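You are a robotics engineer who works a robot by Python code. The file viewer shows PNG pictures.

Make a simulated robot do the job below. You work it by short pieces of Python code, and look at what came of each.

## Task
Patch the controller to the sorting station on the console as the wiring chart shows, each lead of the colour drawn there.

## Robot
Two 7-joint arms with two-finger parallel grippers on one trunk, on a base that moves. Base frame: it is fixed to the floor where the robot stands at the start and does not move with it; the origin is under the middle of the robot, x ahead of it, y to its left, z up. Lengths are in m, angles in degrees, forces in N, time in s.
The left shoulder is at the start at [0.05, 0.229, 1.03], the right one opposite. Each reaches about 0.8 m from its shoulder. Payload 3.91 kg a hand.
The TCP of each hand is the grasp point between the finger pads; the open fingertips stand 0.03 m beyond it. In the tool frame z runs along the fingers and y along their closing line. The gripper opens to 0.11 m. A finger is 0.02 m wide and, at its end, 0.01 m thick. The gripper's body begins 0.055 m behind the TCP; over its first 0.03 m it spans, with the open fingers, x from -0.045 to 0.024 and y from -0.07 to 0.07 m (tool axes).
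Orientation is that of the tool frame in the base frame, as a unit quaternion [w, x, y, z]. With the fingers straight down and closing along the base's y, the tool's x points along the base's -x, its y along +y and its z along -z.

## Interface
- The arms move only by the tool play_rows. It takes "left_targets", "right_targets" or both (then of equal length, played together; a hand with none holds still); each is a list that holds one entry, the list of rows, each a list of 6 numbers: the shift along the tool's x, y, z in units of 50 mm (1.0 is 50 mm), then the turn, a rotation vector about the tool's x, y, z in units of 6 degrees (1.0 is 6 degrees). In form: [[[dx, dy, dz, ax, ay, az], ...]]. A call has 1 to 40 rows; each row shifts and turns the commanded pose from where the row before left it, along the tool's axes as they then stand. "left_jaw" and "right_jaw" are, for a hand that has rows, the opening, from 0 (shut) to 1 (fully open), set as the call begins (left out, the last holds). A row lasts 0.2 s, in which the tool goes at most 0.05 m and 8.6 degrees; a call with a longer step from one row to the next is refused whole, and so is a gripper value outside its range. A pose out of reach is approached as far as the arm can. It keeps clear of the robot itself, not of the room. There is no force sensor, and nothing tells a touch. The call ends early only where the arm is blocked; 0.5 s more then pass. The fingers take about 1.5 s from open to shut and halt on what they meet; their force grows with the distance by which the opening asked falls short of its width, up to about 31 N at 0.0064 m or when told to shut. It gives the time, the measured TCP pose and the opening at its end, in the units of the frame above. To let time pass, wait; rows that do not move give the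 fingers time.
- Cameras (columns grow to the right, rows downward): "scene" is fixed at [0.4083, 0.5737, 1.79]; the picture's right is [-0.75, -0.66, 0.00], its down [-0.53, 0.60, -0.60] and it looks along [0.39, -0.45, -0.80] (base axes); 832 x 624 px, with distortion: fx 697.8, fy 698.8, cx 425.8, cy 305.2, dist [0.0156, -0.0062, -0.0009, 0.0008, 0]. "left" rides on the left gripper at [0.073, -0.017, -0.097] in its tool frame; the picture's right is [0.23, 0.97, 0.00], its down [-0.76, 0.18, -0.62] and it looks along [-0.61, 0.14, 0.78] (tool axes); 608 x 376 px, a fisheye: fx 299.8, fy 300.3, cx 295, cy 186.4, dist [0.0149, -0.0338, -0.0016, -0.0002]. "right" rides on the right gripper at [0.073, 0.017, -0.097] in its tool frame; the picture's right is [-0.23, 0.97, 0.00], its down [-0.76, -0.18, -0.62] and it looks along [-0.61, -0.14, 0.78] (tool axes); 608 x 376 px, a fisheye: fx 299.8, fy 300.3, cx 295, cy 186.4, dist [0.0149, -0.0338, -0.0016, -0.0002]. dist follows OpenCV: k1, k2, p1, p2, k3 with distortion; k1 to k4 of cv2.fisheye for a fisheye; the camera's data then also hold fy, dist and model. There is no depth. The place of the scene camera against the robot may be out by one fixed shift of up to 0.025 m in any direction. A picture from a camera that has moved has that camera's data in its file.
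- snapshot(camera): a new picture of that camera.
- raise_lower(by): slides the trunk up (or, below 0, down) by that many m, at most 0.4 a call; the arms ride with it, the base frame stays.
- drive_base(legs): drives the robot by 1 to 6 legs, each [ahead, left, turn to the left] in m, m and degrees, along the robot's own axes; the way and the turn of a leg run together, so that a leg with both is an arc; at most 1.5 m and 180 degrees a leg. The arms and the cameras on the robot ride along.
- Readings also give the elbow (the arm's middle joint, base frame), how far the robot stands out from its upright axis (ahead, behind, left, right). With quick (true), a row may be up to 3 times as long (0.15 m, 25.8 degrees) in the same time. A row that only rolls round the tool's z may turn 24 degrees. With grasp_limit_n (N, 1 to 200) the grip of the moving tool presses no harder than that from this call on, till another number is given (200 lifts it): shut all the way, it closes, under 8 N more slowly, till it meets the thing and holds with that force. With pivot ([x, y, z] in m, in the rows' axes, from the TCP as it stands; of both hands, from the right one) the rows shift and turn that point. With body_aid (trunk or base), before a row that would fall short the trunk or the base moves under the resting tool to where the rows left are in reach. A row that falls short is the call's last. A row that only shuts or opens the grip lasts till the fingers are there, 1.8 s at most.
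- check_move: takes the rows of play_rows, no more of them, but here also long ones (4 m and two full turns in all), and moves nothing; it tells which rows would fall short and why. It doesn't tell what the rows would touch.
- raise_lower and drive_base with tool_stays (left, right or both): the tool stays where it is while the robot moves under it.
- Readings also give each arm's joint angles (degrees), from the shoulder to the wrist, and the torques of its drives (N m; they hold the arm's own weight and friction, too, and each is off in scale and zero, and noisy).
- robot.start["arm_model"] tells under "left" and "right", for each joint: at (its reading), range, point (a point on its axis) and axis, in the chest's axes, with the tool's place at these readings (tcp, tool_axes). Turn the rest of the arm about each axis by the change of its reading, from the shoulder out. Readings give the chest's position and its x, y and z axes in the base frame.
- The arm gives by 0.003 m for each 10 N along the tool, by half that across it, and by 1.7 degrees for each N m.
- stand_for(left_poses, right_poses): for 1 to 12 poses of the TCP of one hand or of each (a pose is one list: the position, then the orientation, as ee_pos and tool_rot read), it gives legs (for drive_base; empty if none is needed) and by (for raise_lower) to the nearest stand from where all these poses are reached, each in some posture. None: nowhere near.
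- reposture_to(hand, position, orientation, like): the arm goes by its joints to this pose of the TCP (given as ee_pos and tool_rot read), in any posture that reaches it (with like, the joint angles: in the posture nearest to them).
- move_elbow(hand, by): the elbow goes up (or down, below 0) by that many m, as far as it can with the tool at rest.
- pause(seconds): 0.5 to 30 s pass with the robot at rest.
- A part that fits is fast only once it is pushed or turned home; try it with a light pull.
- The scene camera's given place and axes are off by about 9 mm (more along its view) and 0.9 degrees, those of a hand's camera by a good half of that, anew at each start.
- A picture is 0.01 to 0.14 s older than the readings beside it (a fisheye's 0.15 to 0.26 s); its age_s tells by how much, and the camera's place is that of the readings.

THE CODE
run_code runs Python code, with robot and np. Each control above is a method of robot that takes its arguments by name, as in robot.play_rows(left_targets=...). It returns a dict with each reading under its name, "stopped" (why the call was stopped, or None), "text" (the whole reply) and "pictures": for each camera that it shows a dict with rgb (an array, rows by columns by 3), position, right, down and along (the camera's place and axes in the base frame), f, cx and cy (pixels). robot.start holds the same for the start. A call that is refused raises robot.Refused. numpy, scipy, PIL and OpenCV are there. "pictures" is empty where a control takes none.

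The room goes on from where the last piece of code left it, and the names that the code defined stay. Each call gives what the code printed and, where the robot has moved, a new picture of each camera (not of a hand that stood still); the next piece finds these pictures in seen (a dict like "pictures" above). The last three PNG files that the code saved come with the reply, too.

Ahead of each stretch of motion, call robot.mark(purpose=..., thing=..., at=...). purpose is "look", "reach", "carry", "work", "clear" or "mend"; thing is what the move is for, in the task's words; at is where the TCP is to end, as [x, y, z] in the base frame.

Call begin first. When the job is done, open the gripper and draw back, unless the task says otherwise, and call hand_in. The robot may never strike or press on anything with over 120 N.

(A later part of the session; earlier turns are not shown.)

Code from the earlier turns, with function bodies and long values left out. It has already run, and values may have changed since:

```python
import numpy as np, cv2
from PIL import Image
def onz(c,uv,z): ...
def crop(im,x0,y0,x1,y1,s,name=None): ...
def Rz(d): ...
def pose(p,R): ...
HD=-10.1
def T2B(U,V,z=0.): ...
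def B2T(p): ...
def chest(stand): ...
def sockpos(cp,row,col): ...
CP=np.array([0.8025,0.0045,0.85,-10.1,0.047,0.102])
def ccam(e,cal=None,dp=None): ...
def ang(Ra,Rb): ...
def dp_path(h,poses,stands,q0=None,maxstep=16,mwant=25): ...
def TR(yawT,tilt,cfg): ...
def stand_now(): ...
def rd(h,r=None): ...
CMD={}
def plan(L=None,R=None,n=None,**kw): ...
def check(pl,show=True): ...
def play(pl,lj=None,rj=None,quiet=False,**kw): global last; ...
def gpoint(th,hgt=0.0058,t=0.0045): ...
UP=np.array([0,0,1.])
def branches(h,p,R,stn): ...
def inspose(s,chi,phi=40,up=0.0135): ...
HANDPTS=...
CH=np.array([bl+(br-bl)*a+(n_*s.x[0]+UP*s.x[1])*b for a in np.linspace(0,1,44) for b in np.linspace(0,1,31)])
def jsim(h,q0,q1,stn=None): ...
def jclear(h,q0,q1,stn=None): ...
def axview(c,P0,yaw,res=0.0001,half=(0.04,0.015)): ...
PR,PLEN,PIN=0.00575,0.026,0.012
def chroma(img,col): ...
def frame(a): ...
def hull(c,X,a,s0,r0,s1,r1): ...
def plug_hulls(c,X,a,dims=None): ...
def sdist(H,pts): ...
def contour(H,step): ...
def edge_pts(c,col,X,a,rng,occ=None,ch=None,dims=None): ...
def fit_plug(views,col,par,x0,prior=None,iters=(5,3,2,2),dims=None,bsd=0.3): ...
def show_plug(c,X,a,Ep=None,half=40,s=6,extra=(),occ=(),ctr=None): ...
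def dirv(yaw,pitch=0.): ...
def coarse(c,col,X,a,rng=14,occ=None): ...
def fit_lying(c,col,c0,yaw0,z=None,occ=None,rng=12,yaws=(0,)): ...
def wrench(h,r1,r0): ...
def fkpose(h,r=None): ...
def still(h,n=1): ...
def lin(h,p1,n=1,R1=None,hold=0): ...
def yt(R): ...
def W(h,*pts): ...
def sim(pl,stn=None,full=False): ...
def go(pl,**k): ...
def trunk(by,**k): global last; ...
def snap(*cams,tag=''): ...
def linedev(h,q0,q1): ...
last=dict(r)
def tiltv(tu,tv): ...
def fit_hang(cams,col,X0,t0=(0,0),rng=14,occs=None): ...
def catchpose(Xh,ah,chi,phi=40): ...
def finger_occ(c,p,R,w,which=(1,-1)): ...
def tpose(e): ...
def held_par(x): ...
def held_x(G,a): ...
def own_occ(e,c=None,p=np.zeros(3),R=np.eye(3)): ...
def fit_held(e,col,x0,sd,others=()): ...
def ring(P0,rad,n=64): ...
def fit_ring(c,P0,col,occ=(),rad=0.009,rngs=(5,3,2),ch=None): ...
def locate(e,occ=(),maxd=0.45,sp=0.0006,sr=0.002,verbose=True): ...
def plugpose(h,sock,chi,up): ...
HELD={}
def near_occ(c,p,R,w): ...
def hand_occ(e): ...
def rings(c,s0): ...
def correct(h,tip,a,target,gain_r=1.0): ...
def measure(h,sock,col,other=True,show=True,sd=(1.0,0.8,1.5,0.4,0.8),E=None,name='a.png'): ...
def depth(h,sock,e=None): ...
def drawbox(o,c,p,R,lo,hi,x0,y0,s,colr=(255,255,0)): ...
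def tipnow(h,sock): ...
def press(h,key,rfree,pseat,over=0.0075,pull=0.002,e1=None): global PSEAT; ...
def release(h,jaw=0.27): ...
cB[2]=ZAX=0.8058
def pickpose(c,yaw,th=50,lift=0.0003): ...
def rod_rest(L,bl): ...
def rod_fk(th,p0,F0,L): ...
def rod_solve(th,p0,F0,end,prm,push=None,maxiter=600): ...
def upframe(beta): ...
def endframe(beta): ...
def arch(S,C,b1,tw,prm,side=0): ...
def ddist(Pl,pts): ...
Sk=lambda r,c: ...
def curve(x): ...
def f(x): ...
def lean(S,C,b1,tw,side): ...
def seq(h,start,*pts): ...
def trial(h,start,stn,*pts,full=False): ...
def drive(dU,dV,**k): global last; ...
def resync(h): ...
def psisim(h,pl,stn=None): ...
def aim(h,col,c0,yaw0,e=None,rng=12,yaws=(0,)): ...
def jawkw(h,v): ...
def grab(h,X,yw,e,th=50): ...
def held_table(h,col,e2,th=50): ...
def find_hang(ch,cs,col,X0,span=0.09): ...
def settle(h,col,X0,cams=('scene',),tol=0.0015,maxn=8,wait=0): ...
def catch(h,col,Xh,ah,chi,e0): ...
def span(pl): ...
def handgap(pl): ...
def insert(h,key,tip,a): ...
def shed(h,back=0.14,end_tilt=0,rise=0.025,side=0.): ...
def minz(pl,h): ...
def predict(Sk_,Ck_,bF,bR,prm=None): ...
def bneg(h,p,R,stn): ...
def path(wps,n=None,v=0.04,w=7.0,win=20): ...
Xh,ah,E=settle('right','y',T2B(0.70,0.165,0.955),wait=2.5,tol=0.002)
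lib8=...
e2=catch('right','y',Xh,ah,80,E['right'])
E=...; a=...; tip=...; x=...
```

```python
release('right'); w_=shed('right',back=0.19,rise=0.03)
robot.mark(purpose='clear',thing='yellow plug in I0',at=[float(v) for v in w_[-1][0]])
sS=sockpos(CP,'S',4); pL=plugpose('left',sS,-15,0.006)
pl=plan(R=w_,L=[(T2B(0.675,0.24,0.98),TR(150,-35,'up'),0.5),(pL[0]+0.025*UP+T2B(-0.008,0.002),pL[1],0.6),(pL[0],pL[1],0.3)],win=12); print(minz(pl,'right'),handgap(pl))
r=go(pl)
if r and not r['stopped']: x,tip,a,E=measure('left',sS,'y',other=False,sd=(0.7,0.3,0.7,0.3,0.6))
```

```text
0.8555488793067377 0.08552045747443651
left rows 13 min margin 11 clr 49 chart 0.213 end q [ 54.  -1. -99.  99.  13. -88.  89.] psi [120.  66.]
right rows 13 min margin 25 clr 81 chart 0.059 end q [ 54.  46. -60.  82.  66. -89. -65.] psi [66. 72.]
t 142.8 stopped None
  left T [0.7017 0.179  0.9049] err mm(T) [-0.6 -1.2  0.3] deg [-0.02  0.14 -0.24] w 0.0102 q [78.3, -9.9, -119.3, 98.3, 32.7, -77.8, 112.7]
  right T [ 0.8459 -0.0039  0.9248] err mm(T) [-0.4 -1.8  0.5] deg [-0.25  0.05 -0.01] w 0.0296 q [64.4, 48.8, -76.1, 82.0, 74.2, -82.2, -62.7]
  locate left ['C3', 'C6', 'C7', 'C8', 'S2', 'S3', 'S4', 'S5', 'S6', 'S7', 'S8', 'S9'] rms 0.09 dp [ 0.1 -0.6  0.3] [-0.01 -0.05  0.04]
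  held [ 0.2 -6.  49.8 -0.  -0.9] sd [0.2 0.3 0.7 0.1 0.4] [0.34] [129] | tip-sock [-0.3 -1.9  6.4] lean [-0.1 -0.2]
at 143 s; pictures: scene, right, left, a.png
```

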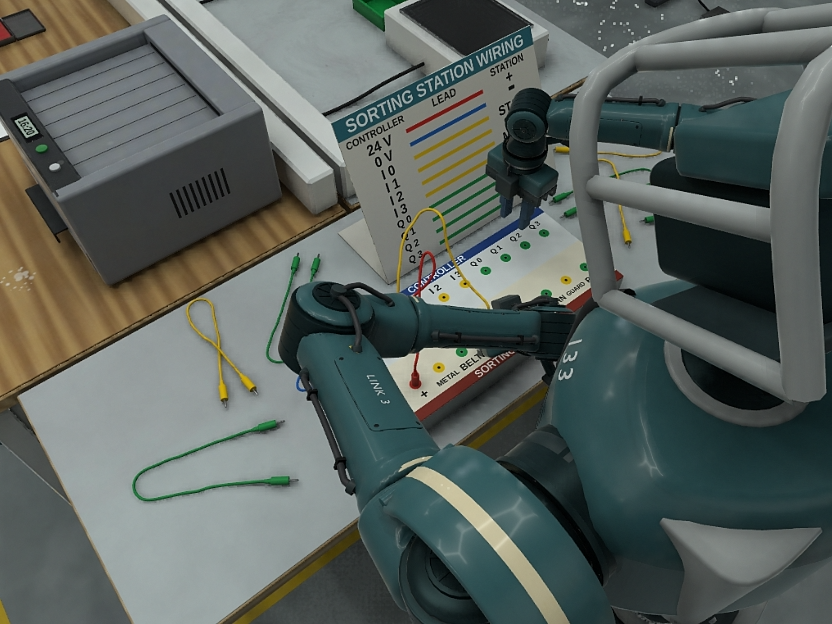

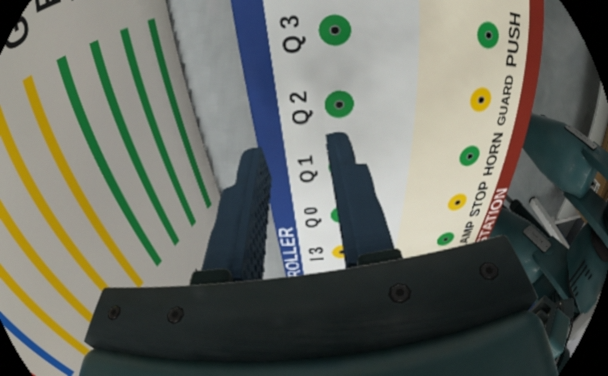

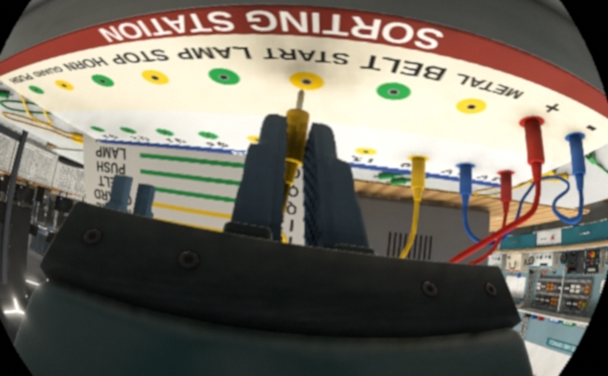

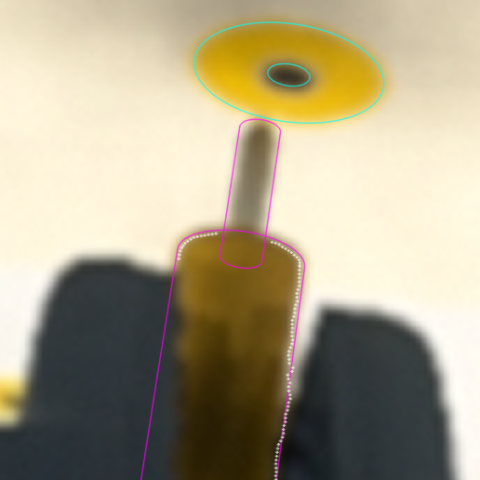

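```python
HELD['left']=x
print(insert('left',('S',4),tip,a))
```

```text
entered: tip [-0.2 -0.  -4.1] F [ 0.4 -1.1  3.5]
  pressed: face [-0.  -0.1  0.3] F [ 1.6  1.  19.7] give 8.1
  pulled: face [ 0.1 -0.1  0.3] F [ 1.8 -1.1  0.7] give -0.8
True
at 146 s; pictures: scene, left, b.png
```

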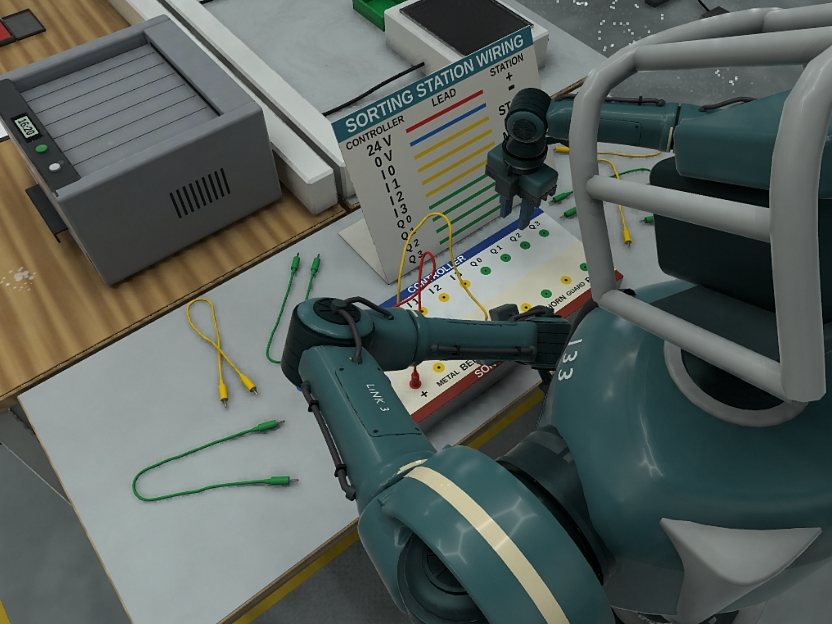

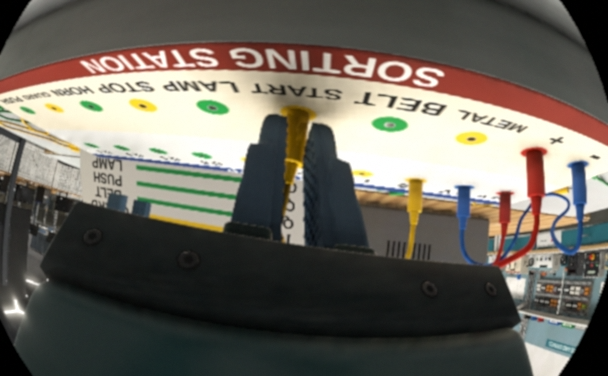

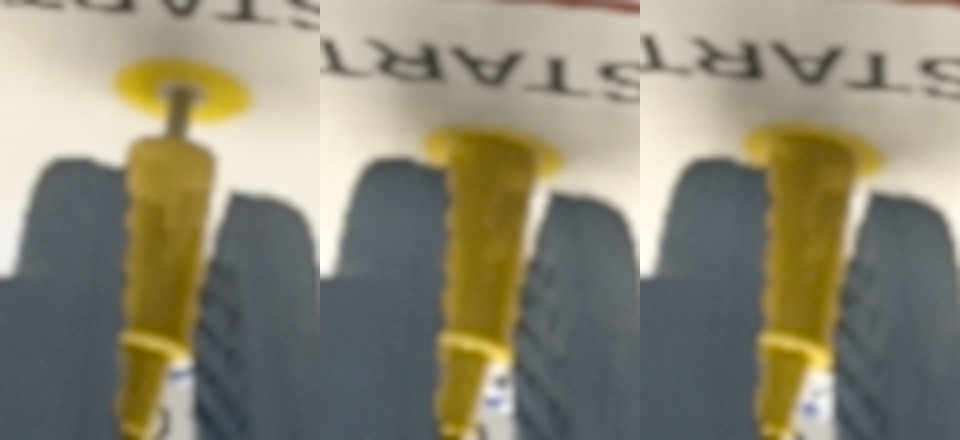

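```python
eS=snap('scene')['scene']; cs=ccam(eS)
def scene_plug(col,rear,front):
    A,B=onz(cs,[front,rear],ZAX); X,yw,info=fit_lying(cs,col,(A+B)/2,np.degrees(np.arctan2(*(A-B)[[1,0]])),rng=5); print(B2T(X),round(yw-HD,1),info['rms'],round(info['q'],2)); return X,yw
YF=[scene_plug('y',(222,386),(224,402)),scene_plug('y',(243,378),(252,391))]
GN=[scene_plug('g',(258,430),(276,424)),scene_plug('g',(271,481),(290,481))]
crop(eS['c']['rgb'],170,280,300,420,6,'a.png')
for j in(0,1):
  for th in(50,40):
    print('plug',j,'tilt',th)
    for hd in(0,-20):
      for U in(0.42,0.45,0.48):
        print('  hd',hd,'U',U,[[bneg('left',*pickpose(*YF[j],th),(U,V,hd,z)) for V in(0.15,0.25,0.35)] for z in(1.0,1.1,1.2)])
```

```text
[0.926  0.5407 0.8058] 158.2 [0.08] 0.91
[0.9154 0.5019 0.8058] 182.4 [0.06] 0.86
[0.8324 0.5173 0.8058] -111.2 [0.1] 0.9
[0.7458 0.5509 0.8058] -126.8 [0.09] 0.89
plug 0 tilt 50
  hd 0 U 0.42 [[-1, -1, -1], [-1, -1, -1], [-1, -1, -1]]
  hd 0 U 0.45 [[-1, -1, -1], [-1, -1, -1], [-1, -1, -1]]
  hd 0 U 0.48 [[-1, -1, -1], [3, 3, 2], [-1, 6, -1]]
  hd -20 U 0.42 [[-1, -1, -1], [4, 5, 5], [7, 9, 8]]
  hd -20 U 0.45 [[-1, 1, 3], [7, 9, 10], [13, 14, 14]]
  hd -20 U 0.48 [[2, 4, 6], [7, 9, 12], [15, 17, 18]]
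plug 0 tilt 40
  hd 0 U 0.42 [[-1, -1, -1], [3, 6, 3], [-1, -1, -1]]
  hd 0 U 0.45 [[3, 3, 3], [10, 11, 10], [2, 15, 7]]
  hd 0 U 0.48 [[6, 7, 7], [14, 15, 15], [19, 18, 18]]
  hd -20 U 0.42 [[7, 5, 9], [12, 13, 14], [21, 21, 20]]
  hd -20 U 0.45 [[9, 11, 10], [13, 15, 18], [23, 22, 24]]
  hd -20 U 0.48 [[11, 13, 10], [12, 14, 17], [22, 25, 24]]
plug 1 tilt 50
  hd 0 U 0.42 [[-1, -1, -1], [-1, -1, -1], [-1, -1, -1]]
  hd 0 U 0.45 [[-1, -1, -1], [-1, -1, -1], [-1, -1, -1]]
  hd 0 U 0.48 [[-1, 0, 3], [1, 6, 8], [-1, 4, -3]]
  hd -20 U 0.42 [[-1, 1, 5], [2, 7, 11], [-1, 9, 12]]
  hd -20 U 0.45 [[-1, 3, 8], [7, 12, 14], [10, 16, 19]]
  hd -20 U 0.48 [[3, 8, 12], [8, 14, 19], [15, 21, 23]]
plug 1 tilt 40
  hd 0 U 0.42 [[-1, 1, 2], [-1, 6, 7], [-1, -1, -1]]
  hd 0 U 0.45 [[2, 7, 9], [9, 14, 16], [-1, 15, 11]]
  hd 0 U 0.48 [[7, 11, 14], [14, 16, 19], [19, 21, 23]]
  hd -20 U 0.42 [[7, 7, 14], [12, 17, 20], [19, 22, 25]]
  hd -20 U 0.45 [[10, 13, 15], [13, 17, 22], [24, 26, 27]]
  hd -20 U 0.48 [[13, 19, 16], [14, 20, 23], [24, 26, 31]]
at 146 s; pictures: a.png
```

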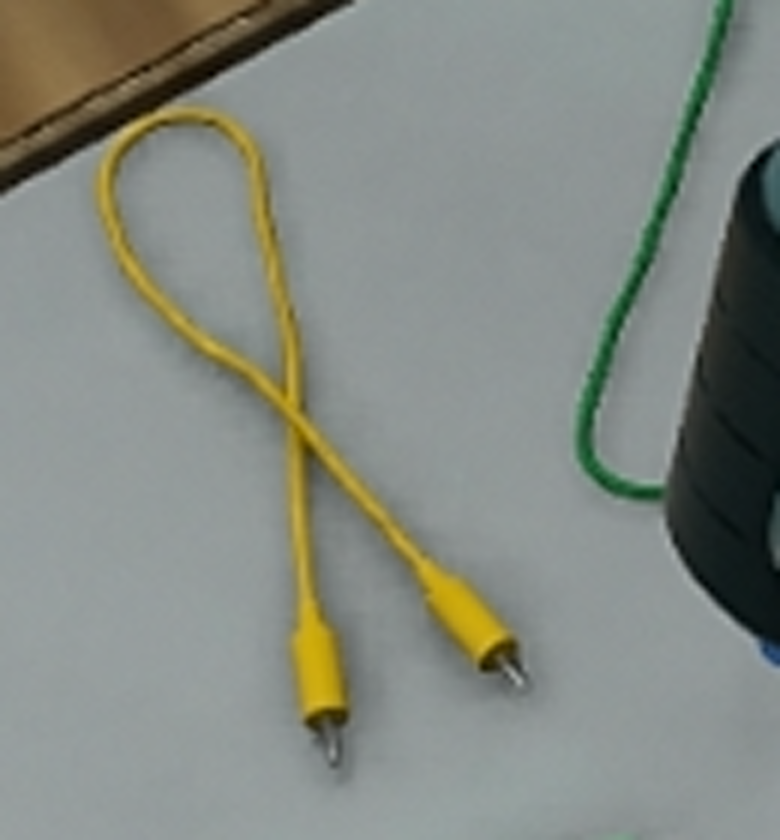

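```python
for j,th in((1,45),(1,50),(0,50)):
    pg,Rg=pickpose(*YF[j],th); a_=robot.stand_for(left_poses=[pose(pg,Rg),pose(pg+0.05*UP,Rg)])
    c0,Rc=stand_now(); lg=a_['legs']; print(j,th,a_['text'].replace('\n',' '), B2T(c0+Rc@np.array([lg[0][0],lg[0][1],0])) if lg else None)
STY=(0.44,0.32,-20,1.21); pg,Rg=pickpose(*YF[1],45); print(branches('left',pg,Rg,STY))
trial('left',(T2B(0.95,0.53,0.96),TR(182,45,'up')),STY,(B2T(pg)+[0,0,0.045],182.4,45),(B2T(pg),182.4,45))
trial('left',(pg,Rg),STY,(B2T(pg)+[0,0,0.03],182.4,45),((0.95,0.53,1.0),175,20),((0.92,0.55,1.2),160,-15),((0.90,0.55,1.32),150,-28))
STC=(0.335,0.19,0,1.21)
trial('left',(T2B(0.69,0.56,1.32),TR(170,-28,'up')),STC,((0.655,0.40,1.32),165,-30),((0.645,0.13,1.32),160,-30),((0.66,0.17,1.13),150,-30),((0.675,0.25,1.02),132,-30))
print(branches('left',*plugpose('left',sockpos(CP,'S',6),-15,0),STC)); print(branches('right',*plugpose('right',sockpos(CP,'C',3),95,0),STC)); print(branches('right',*catchpose(T2B(0.70,0.10,0.955),-UP,80),STC))
```

```text
1 45 legs: [[0.075, 0.0, 0.0], [0.0, 0.0, -60.0]] by: -0.1 [0.4103 0.3027 1.2517]
1 50 legs: [[0.075, 0.0, 0.0], [0.0, 0.0, -60.0]] by: -0.2 [0.4103 0.3027 1.2517]
0 50 legs: [[0.075, 0.075, 0.0], [0.0, 0.0, -60.0]] by: -0.1 [0.4102 0.3777 1.2517]
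[  72   42 -110   54  -58   95 -152] m19 psi114 | [  75   41 -118   54  127  -93   26] m22 psi119
left rows 6 min margin 12 clr 107 chart 0.231 end q [  75.   41. -118.   54.  127.  -93.   26.] psi [120. 120.]
left rows 15 min margin 4 clr 107 chart 0.231 end q [ 135.   78.  -82.  109.  106. -110.   27.] psi [120.  60.]
left rows 22 min margin 4 clr 63 chart 0.273 end q [ 121.   34. -127.  140. -119.   43. -111.] psi [ 66. 120.]
[  84   -6 -117  107 -144   80  -66] m17 psi102 | [  66    1 -103  107   23  -90   97] m23 psi78
[ 73  25 -96  80 -71  47 126] m45 psi90 | [ 69  25 -89  80 103 -50 -52] m47 psi84
[  15   26  -16  128 -115   97  148] m16 psi29 | [ 15  26 -16 128  65 -97 -32] m16 psi29
at 146 s; pictures: scene
```

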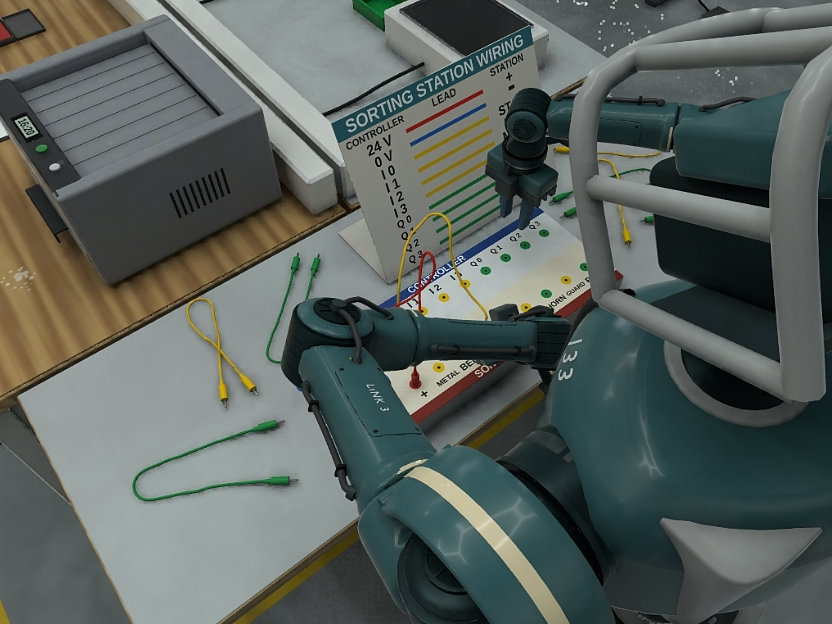

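```python
for hd in(-20,-30,-40): print(hd,[[bneg('left',pg,Rg,(U,V,hd,1.25)) for V in(0.30,0.36,0.42)] for U in(0.41,0.43,0.45)])
```

```text
-20 [[7, 3, -1], [21, 22, 15], [25, 25, 25]]
-30 [[23, 25, 25], [27, 27, 28], [30, 30, 30]]
-40 [[27, 29, 30], [29, 32, 32], [32, 34, 35]]
at 146 s; pictures: none, as the robot has not moved
```

```python
def drive_to(U,V,hd,**k):
    global last
    c0,Rc=stand_now(); h0=np.degrees(np.arctan2(Rc[1,0],Rc[0,0])); a=HD+hd-h0; d=Rc.T@(T2B(U,V,c0[2])-c0); ar=np.radians(a)
    v=Rz(-a/2)@d/(np.sinc(ar/2/np.pi)); r=robot.drive_base(legs=[[float(v[0]),float(v[1]),float(a) if abs(a)>0.5 else 0.0]],**k); last=dict(r)
    for h in CMD: resync(h)
    c0,Rc=stand_now(); print('chest T',B2T(c0),'heading %.1f'%(np.degrees(np.arctan2(Rc[1,0],Rc[0,0]))-HD),r['stopped'],{h:B2T(CMD[h][0]).round(3) for h in CMD}); return r
def future(pT,stn):
    """where a point must be now, to be at pT once the robot stands at stn"""
    c0,Rc=stand_now(); c1,R1=chest((*stn[:3],c0[2])); return B2T(c0+Rc@R1.T@(T2B(*pT)-c1))
STY=(0.42,0.33,-30,1.25); STC=(0.335,0.19,0,1.25)
fL=future(B2T(pg)+[0.005,0.005,0.11],STY); fR=future((0.69,-0.025,1.0),STC); print(fL,fR)
robot.mark(purpose='clear',thing='yellow plug in START',at=[float(v) for v in T2B(0.66,0.22,0.95)])
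release('left'); p,R=CMD['left']
w0=[(p-0.03*R[:,2]+0.005*UP,R,0.6)]
w_=w0+seq('left',w0[0][:2],((0.65,0.25,0.96),160,-32),((0.655,0.45,0.97),185,0),(fL,212,45))
robot.mark(purpose='reach',thing='yellow lead for I1',at=[float(v) for v in pg])
pl=plan(L=w_,R=W('right',((0.80,0.0,0.96),268,-15,0.5),(fR,255,-40)),w=8,v=0.045); print(handgap(pl))
r=go(pl,lj=0.28,rj=0.45)
if r and not r['stopped']: drive_to(*STY[:3])
```

```text
[0.6961 0.7169 0.9379] [0.6906 0.088  1.    ]
0.1526936385027422
left rows 17 min margin 13 clr 60 chart 0.206 end q [  87.   59. -123.   68.  129.  -95.   30.] psi [ 96. 120.]
right rows 17 min margin 17 clr 146 chart 0.059 end q [ 61.  81. -81. 126. 100. -43. -42.] psi [84. 96.]
t 150.7 stopped None
  left T [0.6966 0.7148 0.9372] err mm(T) [ 0.6 -2.  -0.7] deg [-0.12 -0.13  0.01] w 0.0306 q [81.6, 61.1, -112.7, 68.6, 123.8, -97.8, 32.7]
  right T [0.6909 0.0861 0.9998] err mm(T) [ 0.3 -1.9 -0.2] deg [-0.01 -0.16 -0.25] w 0.0496 q [45.9, 80.7, -64.6, 126.4, 99.3, -46.0, -41.5]
chest T [0.3993 0.3277 1.2475] heading -22.8 stopped in leg 1: the robot was blocked (the scanner: something stands in the base's way); the commanded pose is now the measured one {'left': array([0.893, 0.567, 0.936]), 'right': array([ 0.644, -0.01 ,  1.   ])}
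at 157 s; pictures: scene, right, left
```

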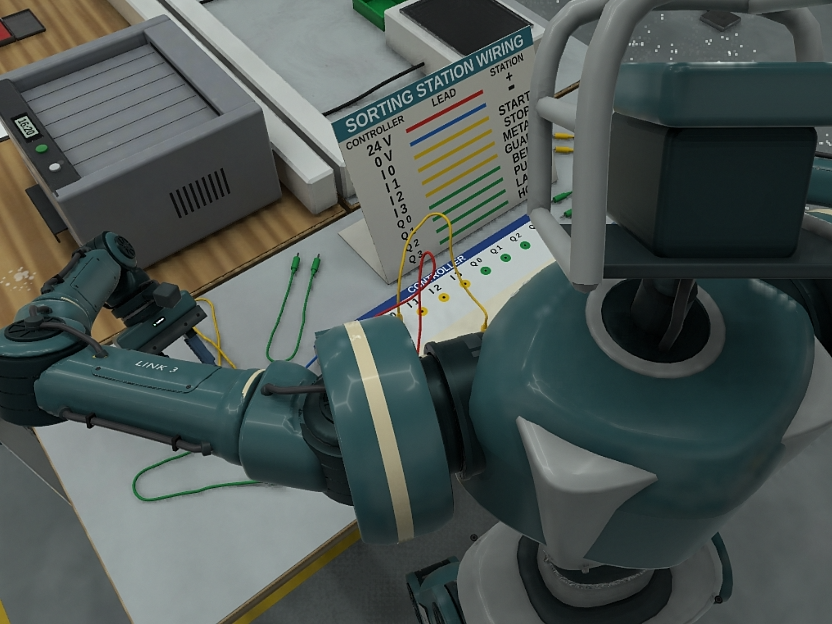

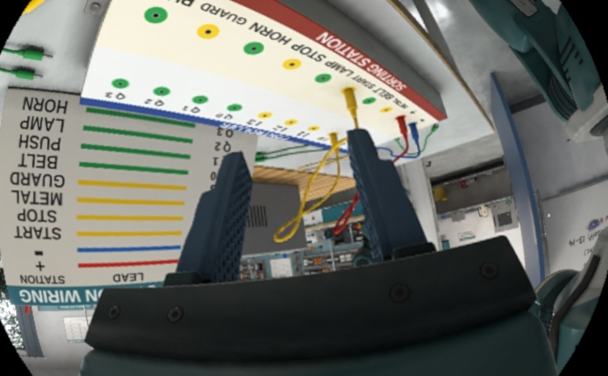

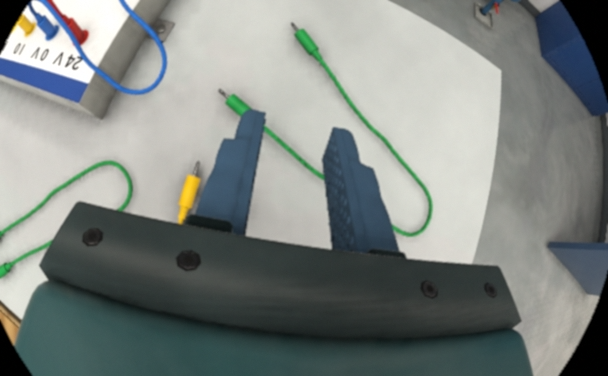

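```python
c0,Rc=stand_now()
for dz in(0,-0.04,-0.08):
    print(dz,[(th,bneg('left',*pickpose(*YF[1],th),(c0+dz*UP,Rc))) for th in(45,42,40,37)])
print(last['text'])
```

```text
0 [(45, 7), (42, 18), (40, 24), (37, 28)]
-0.04 [(45, 17), (42, 22), (40, 23), (37, 27)]
-0.08 [(45, 17), (42, 20), (40, 22), (37, 25)]
clock: 156.5
left_ee_pos: [0.9801, 0.4008, 0.9361]
left_tool_rot: [-0.382, 0.008, 0.924, 0.002]
left_width: 0.0306
left_joint angles: [81.6, 61.2, -112.6, 68.6, 123.9, -97.8, 32.8]
left_joint torques: [8.6, 1.02, 3.94, -1.06, 0.46, -0.55, -0.07]
left_elbow: [0.895, 0.5509, 1.2159]
right_ee_pos: [0.6328, -0.1231, 0.9998]
right_tool_rot: [0.32, -0.337, 0.877, 0.121]
right_width: 0.0496
right_joint angles: [45.9, 80.6, -64.6, 126.4, 99.2, -46.0, -41.4]
right_joint torques: [6.3, 4.69, 5.92, 1.41, 0.24, 0.5, 0.0]
right_elbow: [0.2496, -0.2477, 1.2058]
trunk travel left (down, up): [-0.468, 0.035]
robot x, y, heading: [0.4444, 0.2519, -33.0]
stands out: [0.527, 0.295, 0.555, 0.597]
chest position: [0.4506, 0.2526, 1.2475]
chest axes: [[0.8399, -0.5427, 0.0], [0.5427, 0.8399, 0.0], [0.0, 0.0, 1.0]]
stopped in leg 1: the robot was blocked (the scanner: something stands in the base's way); the commanded pose is now the measured one
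at 157 s; pictures: none, as the robot has not moved
```

```python
pg,Rg=pickpose(*YF[1],42)
r=go(plan(L=[(pg+0.045*UP,Rg,0.8)]))
if r and not r['stopped']:
    X,yw,e=aim('left','y',*YF[1],rng=20)
    X2,yw2,_=fit_lying(ccam(e),'y',*YF[0],occ=hand_occ(e),rng=10); print('neighbour',np.linalg.norm(X2-X))
    print(check(plan(L=[(pickpose(X,yw,42)[0]-0.002*UP,pickpose(X,yw,42)[1])]),False)['text'])
```

```text
left rows 5 min margin 17 clr 148 chart 0.233 end q [  78.   40. -124.   47.  132.  -93.   22.] psi [114. 126.]
t 158.0 stopped None
  left T [0.9324 0.5012 0.873 ] err mm(T) [-0.9 -1.5 -0.6] deg [0.04 0.18 0.22] w 0.0306 q [73.0, 41.7, -110.5, 47.4, 122.4, -95.8, 25.2]
  plug at [0.9149 0.5014 0.8058] yaw 182.5 moved mm [-0.5 -0.6  0. ] [0.18] [169] q 0.94
neighbour 0.03952129212849782
every row is in reach
at 158 s; pictures: scene, left, a.png
```

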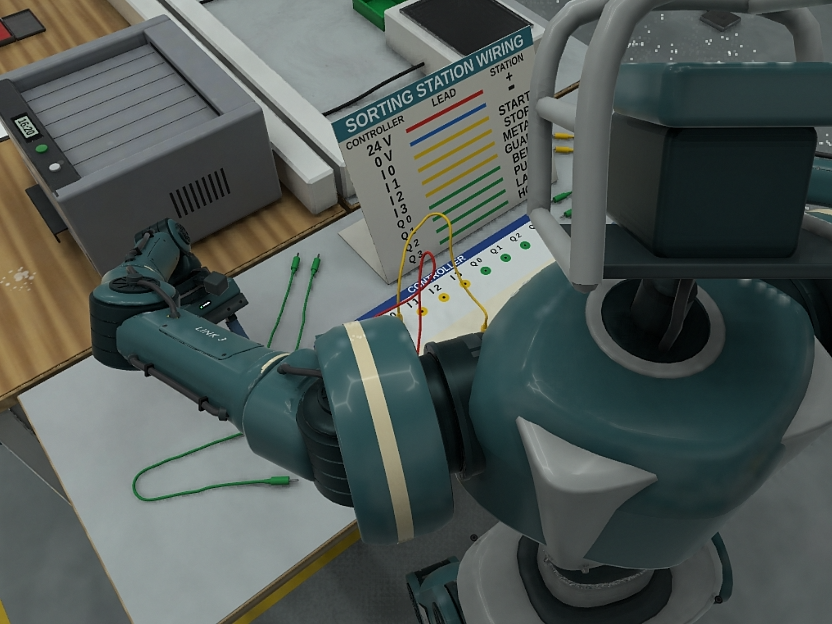

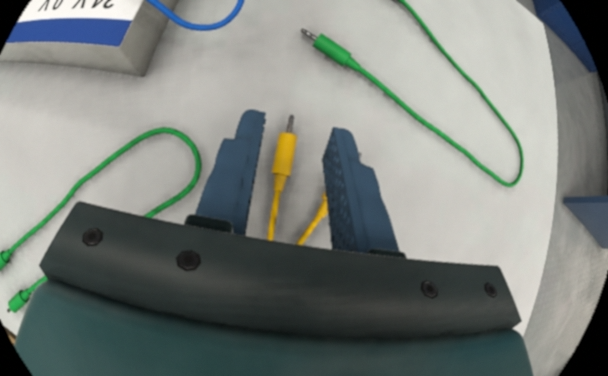

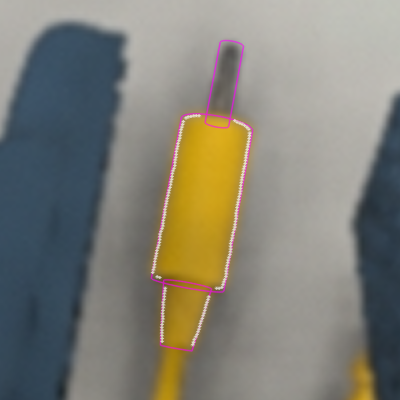

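```python
e2=grab('left',X,yw,e,42); held_table('left','y',e2,42)
p0=B2T(CMD['left'][0])
robot.mark(purpose='carry',thing='yellow lead for I1',at=[float(v) for v in T2B(0.645,0.13,1.32)])
if 0.009<last['left_width']<0.0125:
    pl=plan(L=W('left',(p0+[0,0,0.03],yw-HD+360,40,0.5),((0.94,0.53,0.98),170,10,0.9),((0.92,0.56,1.15),155,-22,0.8),((0.88,0.57,1.31),145,-38,0.6)),win=30)
    r=go(pl)
```

```text
down: give 1.4 F [ 0.6 -0.4  4.4] None
  width 0.0105 q [66.0, 34.6, -108.9, 33.5, 121.8, -95.6, 18.1]
  held [-0.4 -5.2 41.7  0.2 -0.5] [0.21] [130]
left {'fail': 40, 'why': 'no continuous way'}
t 168.8 stopped None
  left T [0.9361 0.5187 0.9341] err mm(T) [  56.1  -51.3 -375.9] deg [-62.43  55.53 145.71] w 0.0107 q [114.2, 77.2, -145.0, 109.3, 80.7, -37.6, -172.4]
at 169 s; pictures: scene, left, a.png
```

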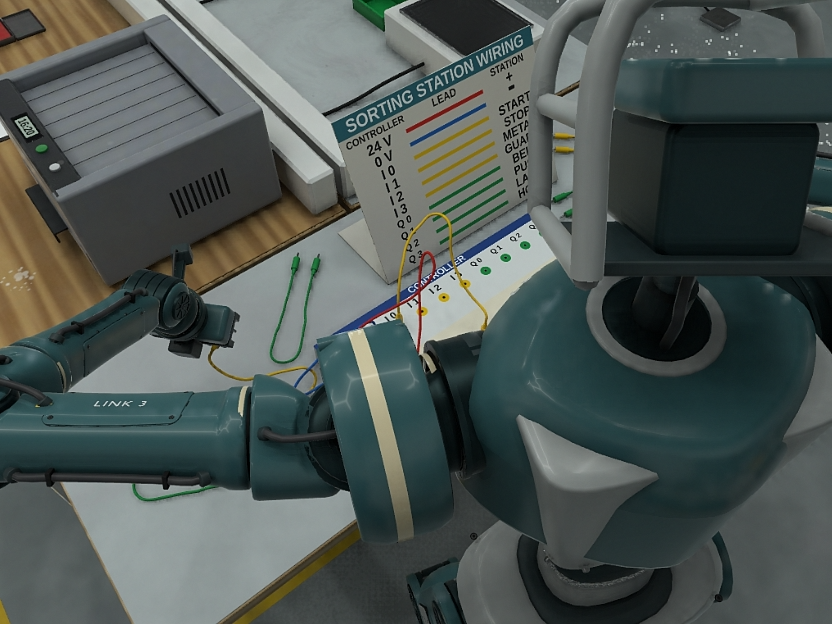

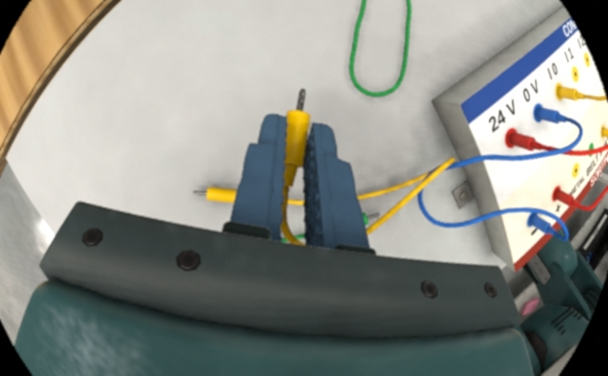

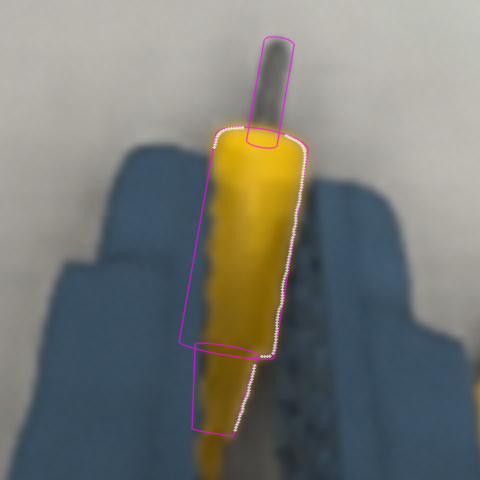

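```python
print(last['text'][-600:])
resync('left'); print(yt(CMD['left'][1]),B2T(CMD['left'][0]))
crop(seen['left']['rgb'],330,80,608,270,5,'a.png')
def W(h,*pts,long=False):
    p0,R0_=CMD[h]; y0,t0=yt(R0_); out=[]
    for w_ in pts:
        p1=T2B(*w_[0]); y1,t1=w_[1],w_[2]; k=w_[3] if len(w_)>3 else 1.
        y1=y0+(y1-y0+180)%360-180      # always the short way; longer turns need points between
        n=max(1,int(np.ceil(max(abs(y1-y0),abs(t1-t0))/20)))
        for i in range(1,n+1):
            f=i/n; out.append((p0+f*(p1-p0),TR(y0+f*(y1-y0),t0+f*(t1-t0),'up'),k))
        p0,y0,t0=p1,y1,t1
    return out
def sim(pl,stn=None,full=False):
    ok=True
    for h in pl:
        d=dp_path(h,list(zip(*pl[h])),[stn or stand_now()]*len(pl[h][0]),None if stn else np.array(last[h+'_joint angles']))
        if d['fail'] is not None: print(h,d); ok=False; continue
        H=np.array([HANDPTS@R.T+p for p,R in zip(*pl[h])]).reshape(-1,3); dch=np.linalg.norm(H[:,None]-CH[None,::3],axis=2).min()
        print(h,'rows',len(pl[h][0])-1,'min margin %d clr %d chart %.3f'%(d['m'].min(),d['clr'].min()*1000,dch),'end q',d['q'][-1].round(),'psi',d['psi'][[0,-1]])
        if dch<0.025: ok=False
        if full: print(np.c_[d['q'],d['m'],d['clr']*1000,d['psi']].round(0))
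    return ok
def go(pl,force=False,**k):
    if not sim(pl) and not force: print('NOT PLAYED: model'); return None
    if len(next(iter(pl.values()))[0])>41: print('NOT PLAYED: too long'); return None
    c=check(pl,False)
    if 'every row' not in c['text']: print('NOT PLAYED',c['text']); return None
    r=play(pl,**k)
    for h in pl:
        if r['stopped'] or np.linalg.norm(rd(h)[0]-CMD[h][0])>0.012 or ang(rd(h)[1],CMD[h][1])>4: print('!! ENDED OFF',h,r['text'][-300:]); resync(h); r=dict(r,stopped=r['stopped'] or 'off')
    return r
```

```text
ees)
right_ee_pos: [0.6328, -0.1228, 0.9998]
right_tool_rot: [0.32, -0.337, 0.877, 0.121]
right_width: 0.0496
right_joint angles: [44.3, 80.3, -63.3, 126.2, 98.8, -46.0, -41.6]
right_joint torques: [6.17, 4.75, 5.97, 1.36, 0.17, 0.56, 0.05]
right_elbow: [0.2501, -0.2514, 1.2079]
left joints allow a turn about the tool's z of: [0.0, -340.0]
trunk travel left (down, up): [-0.468, 0.035]
robot x, y, heading: [0.4443, 0.2519, -33.0]
stands out: [0.474, 0.295, 0.595, 0.597]
chest position: [0.451, 0.2531, 1.2499]
chest axes: [[0.8399, -0.5427, 0.0001], [0.5427, 0.8399, -0.0003], [0.0, 0.0003, 1.0]]
(np.float64(-48.6953939008092), np.float64(21.311214259622563)) [0.9363 0.5194 0.9335]
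at 169 s; pictures: a.png
```

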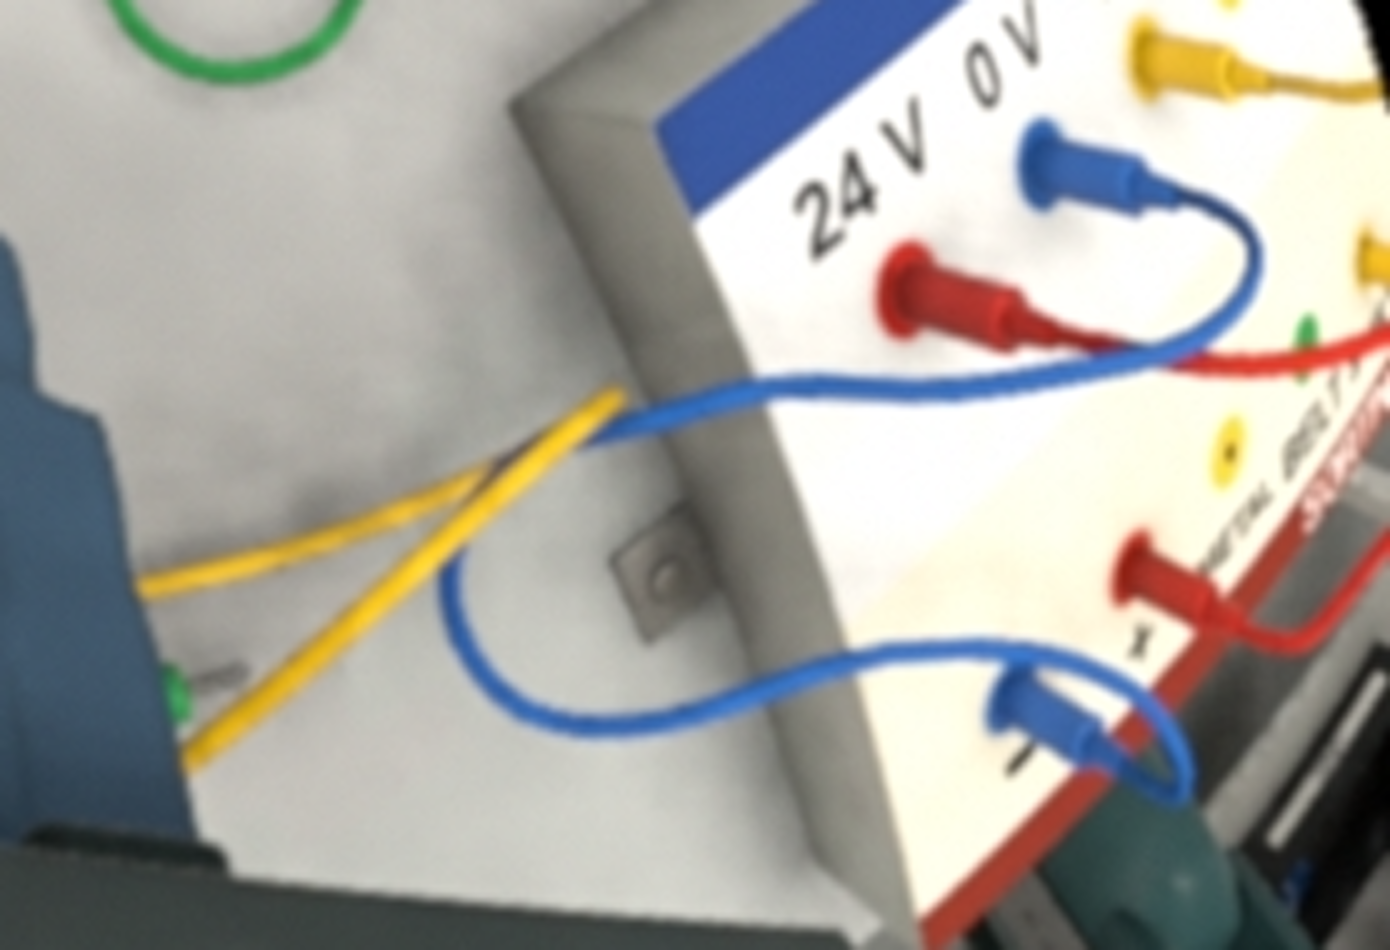

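```python
robot.mark(purpose='mend',thing='yellow lead for I1, hand turned too far',at=[float(v) for v in T2B(0.88,0.60,1.31)])
pl=plan(L=W('left',((0.96,0.60,1.0),-25,15,0.8),((0.95,0.64,1.13),30,5),((0.92,0.63,1.24),100,-15),((0.88,0.60,1.31),145,-38,0.8)),win=25,w=8)
r=go(pl)
```

```text
left rows 31 min margin 7 clr 144 chart 0.265 end q [ 38. 139. -27. 116. -37.  54. 163.] psi [156. 114.]
t 175.3 stopped None
  left T [0.8799 0.6001 1.3098] err mm(T) [-0.1  0.1 -0.2] deg [-0.02 -0.12 -0.47] w 0.0107 q [138.5, 96.5, -87.6, 115.2, 101.9, -100.0, 10.6]
at 175 s; pictures: scene, left
```

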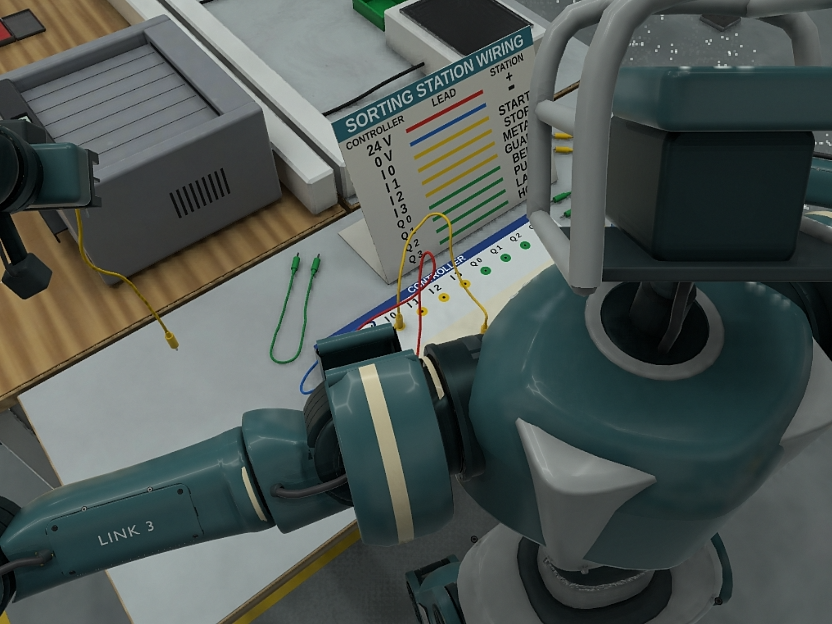

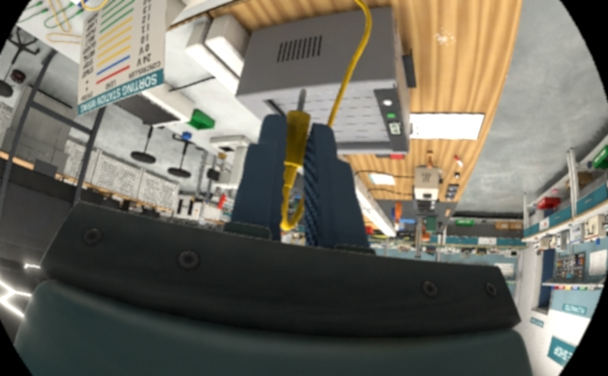

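```python
robot.mark(purpose='carry',thing='yellow lead for I1',at=[float(v) for v in T2B(0.64,0.12,1.32)])
r=drive_to(0.335,0.19,0)
if not r['stopped']:
    r=go(plan(L=W('left',((0.635,0.42,1.32),165,-38,0.9),((0.635,0.125,1.32),160,-38,0.9)),win=(48,62)))
    if r and not r['stopped']:
        robot.pause(seconds=3); E=snap('right','scene')
        Image.fromarray(E['right']['c']['rgb']).save('b.png')
```

```text
chest T [0.3367 0.1925 1.2462] heading 0.4 None {'left': array([0.67 , 0.631, 1.31 ]), 'right': array([ 0.694, -0.022,  1.001])}
left rows 25 min margin 3 clr 27 chart 0.445 end q [133.   9. -77. 113.  99. -89.  90.] psi [ 54. 120.]
NOT PLAYED left hand would fall short: row 17, 18, 19, 20, 21, 22, 23 (row 17: the arm would meet the robot's body; short by 0.027 m and 0.0 degrees; another posture of the arm reaches the last pose; with body_aid the robot looks for a place from which the rows are in reach)
at 178 s; pictures: scene, right, left
```

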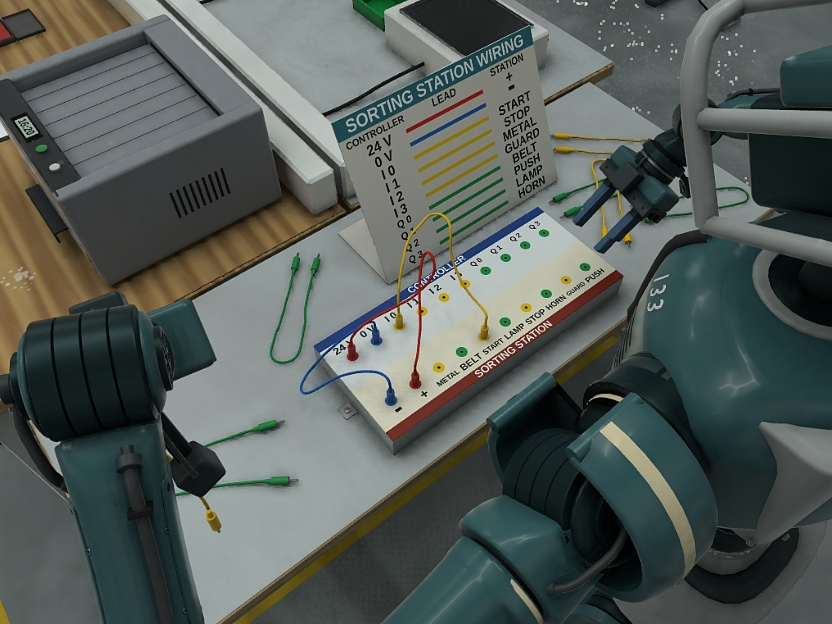

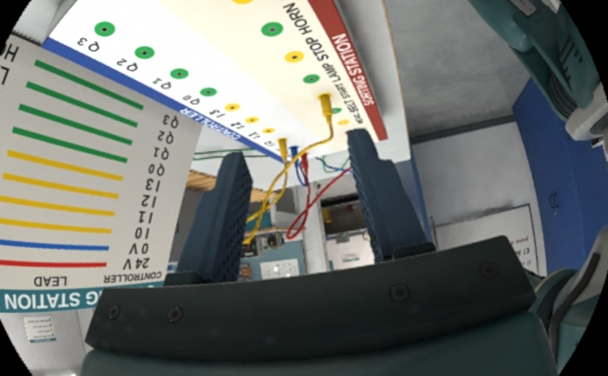

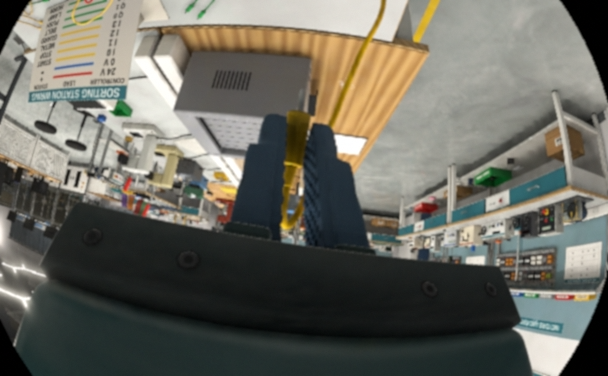

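```python
r=go(plan(L=W('left',((0.65,0.42,1.32),163,-33,0.9),((0.652,0.125,1.32),158,-31,0.9)),win=(48,62)))
if r and not r['stopped']:
    Xh,ah,E=settle('right','y',T2B(0.71,0.11,0.955),wait=3,tol=0.002)
    Image.fromarray(E['right']['c']['rgb']).save('b.png')
```

```text
left rows 25 min margin 8 clr 59 chart 0.429 end q [129.   9. -76. 107. 102. -90.  81.] psi [ 54. 114.]
t 185.9 stopped None
  left T [0.651  0.1235 1.3205] err mm(T) [-1.  -1.5  0.5] deg [ 0.03 -0.25  0.19] w 0.0107 q [140.6, 10.9, -86.9, 107.5, 110.8, -79.2, 78.0]
   [0.7171 0.1226 0.9581] [1.9 1.3] [0.19, 0.15] [109, 47] q 0.84 0.89
   [0.7173 0.1173 0.9577] [2.  0.4] [0.19, 0.15] [110, 46] q 0.85 0.87
   [0.7173 0.1173 0.9578] [1.9 0.2] [0.22, 0.15] [109, 46] q 0.85 0.88
at 191 s; pictures: scene, left, a.png, b.png
```

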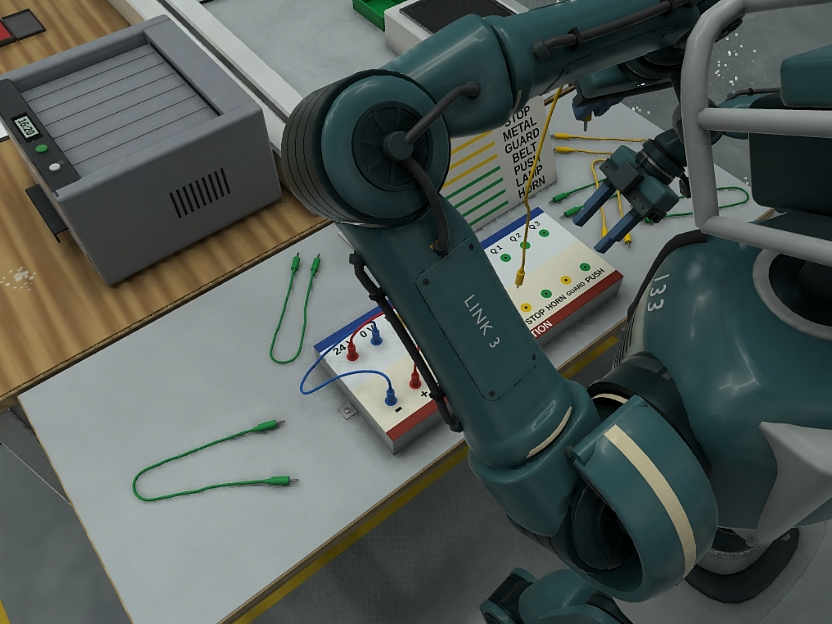

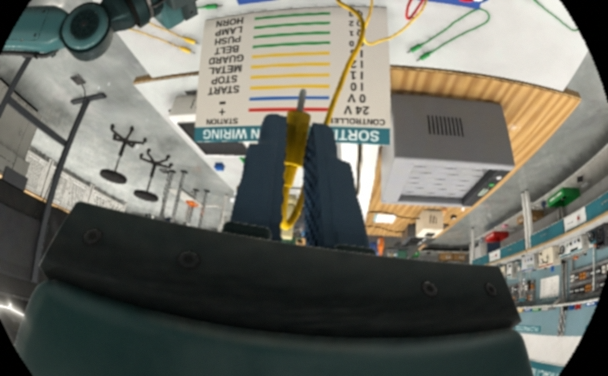

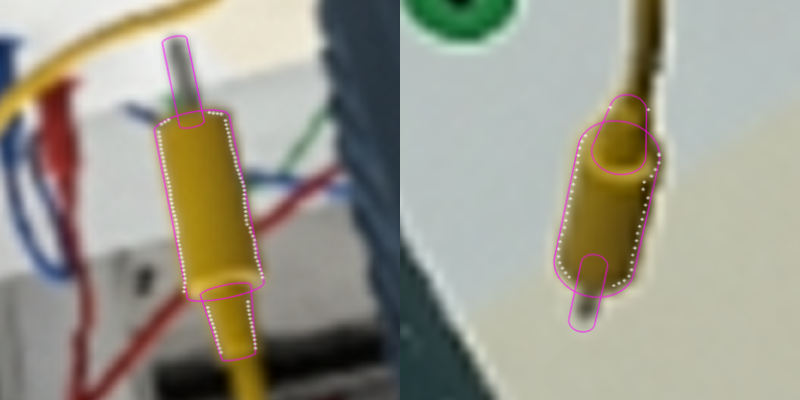

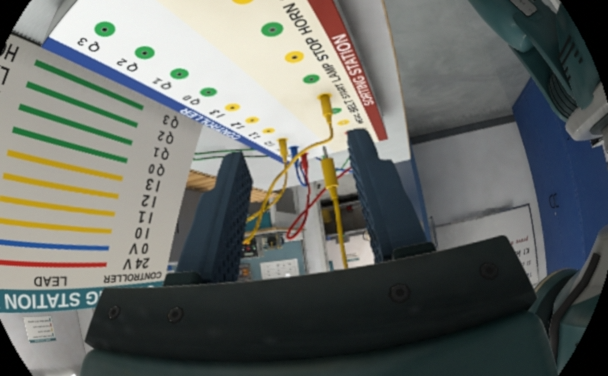

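```python
e2=catch('right','y',Xh,ah,80,E['right'])
if e2 is not None and 0.009<last['right_width']<0.0125:
    sC=sockpos(CP,'C',3); pR=plugpose('right',sC,95,0.007)
    pl=plan(L=W('left',((0.665,0.16,1.13),150,-33),((0.68,0.24,1.025),134,-33,0.7)),R=[(T2B(0.80,0.09,0.935),pR[1],0.7),(T2B(0.825,0.14,0.912),pR[1],0.6),(pR[0],pR[1],0.35)],win=25)
    print(span(pl).round(2),handgap(pl))
    robot.mark(purpose='carry',thing='yellow lead, plug for I1',at=[float(v) for v in plugpose('right',sC,95,-PIN)[0]])
    r=go(pl)
    if r and not r['stopped']: x,tip,a,E=measure('right',sC,'y',sd=(1.0,1.5,2.0,0.4,0.8))
```

```text
right rows 8 min margin 17 clr 157 chart 0.203 end q [ 37.  50. -53. 123.  75. -62. -23.] psi [90. 66.]
  expected in hand [-0.8  0.4 50.1  0.8 -1.1] shift px [0. 5.] q 0.88
  width 0.0107 held [-2.1  0.2 50.8 -0.3  0.4] [0.29] [133]
[0.34 0.33 0.33 0.31 0.3  0.28 0.27 0.25 0.24 0.22 0.21 0.19 0.18 0.18 0.17] 0.08353879232137344
left rows 14 min margin 5 clr 59 chart 0.269 end q [ 119.   27. -133.  138.   43.  -41.   87.] psi [126. 126.]
right rows 14 min margin 21 clr 100 chart 0.076 end q [ 62.  24. -84.  78.  97. -52. -54.] psi [78. 78.]
t 197.8 stopped None
  left T [0.6797 0.2383 1.0239] err mm(T) [-0.3 -1.7 -1.1] deg [0.2  0.04 0.06] w 0.0107 q [113.5, 30.3, -128.3, 138.1, 45.5, -45.3, 81.1]
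  right T [0.8248 0.2024 0.9022] err mm(T) [ 0.6 -2.5 -1.3] deg [ 0.13 -0.12  0.02] w 0.0107 q [55.3, 22.8, -72.3, 77.4, 89.1, -58.8, -53.9]
  locate right ['C3', 'C4', 'S2', 'S3'] rms 0.05 dp [-0.5 -0.2  0.4] [0.   0.06 0.12]
  locate left ['C3', 'C4', 'C6', 'C7', 'C8', 'S5', 'S6', 'S7', 'S8', 'S9'] rms 0.07 dp [-0.7 -0.3  0. ] [-0.01 -0.05 -0.09]
  held [-1.7 -0.7 50.4 -0.2  0.2] sd [0.3 0.4 1.2 0.2 0.5] [0.59, 0.33] [131, 37] | tip-sock [-0.3 -1.4  6.1] lean [ 0.3 -0.4]
at 198 s; pictures: scene, right, left, a.png
```

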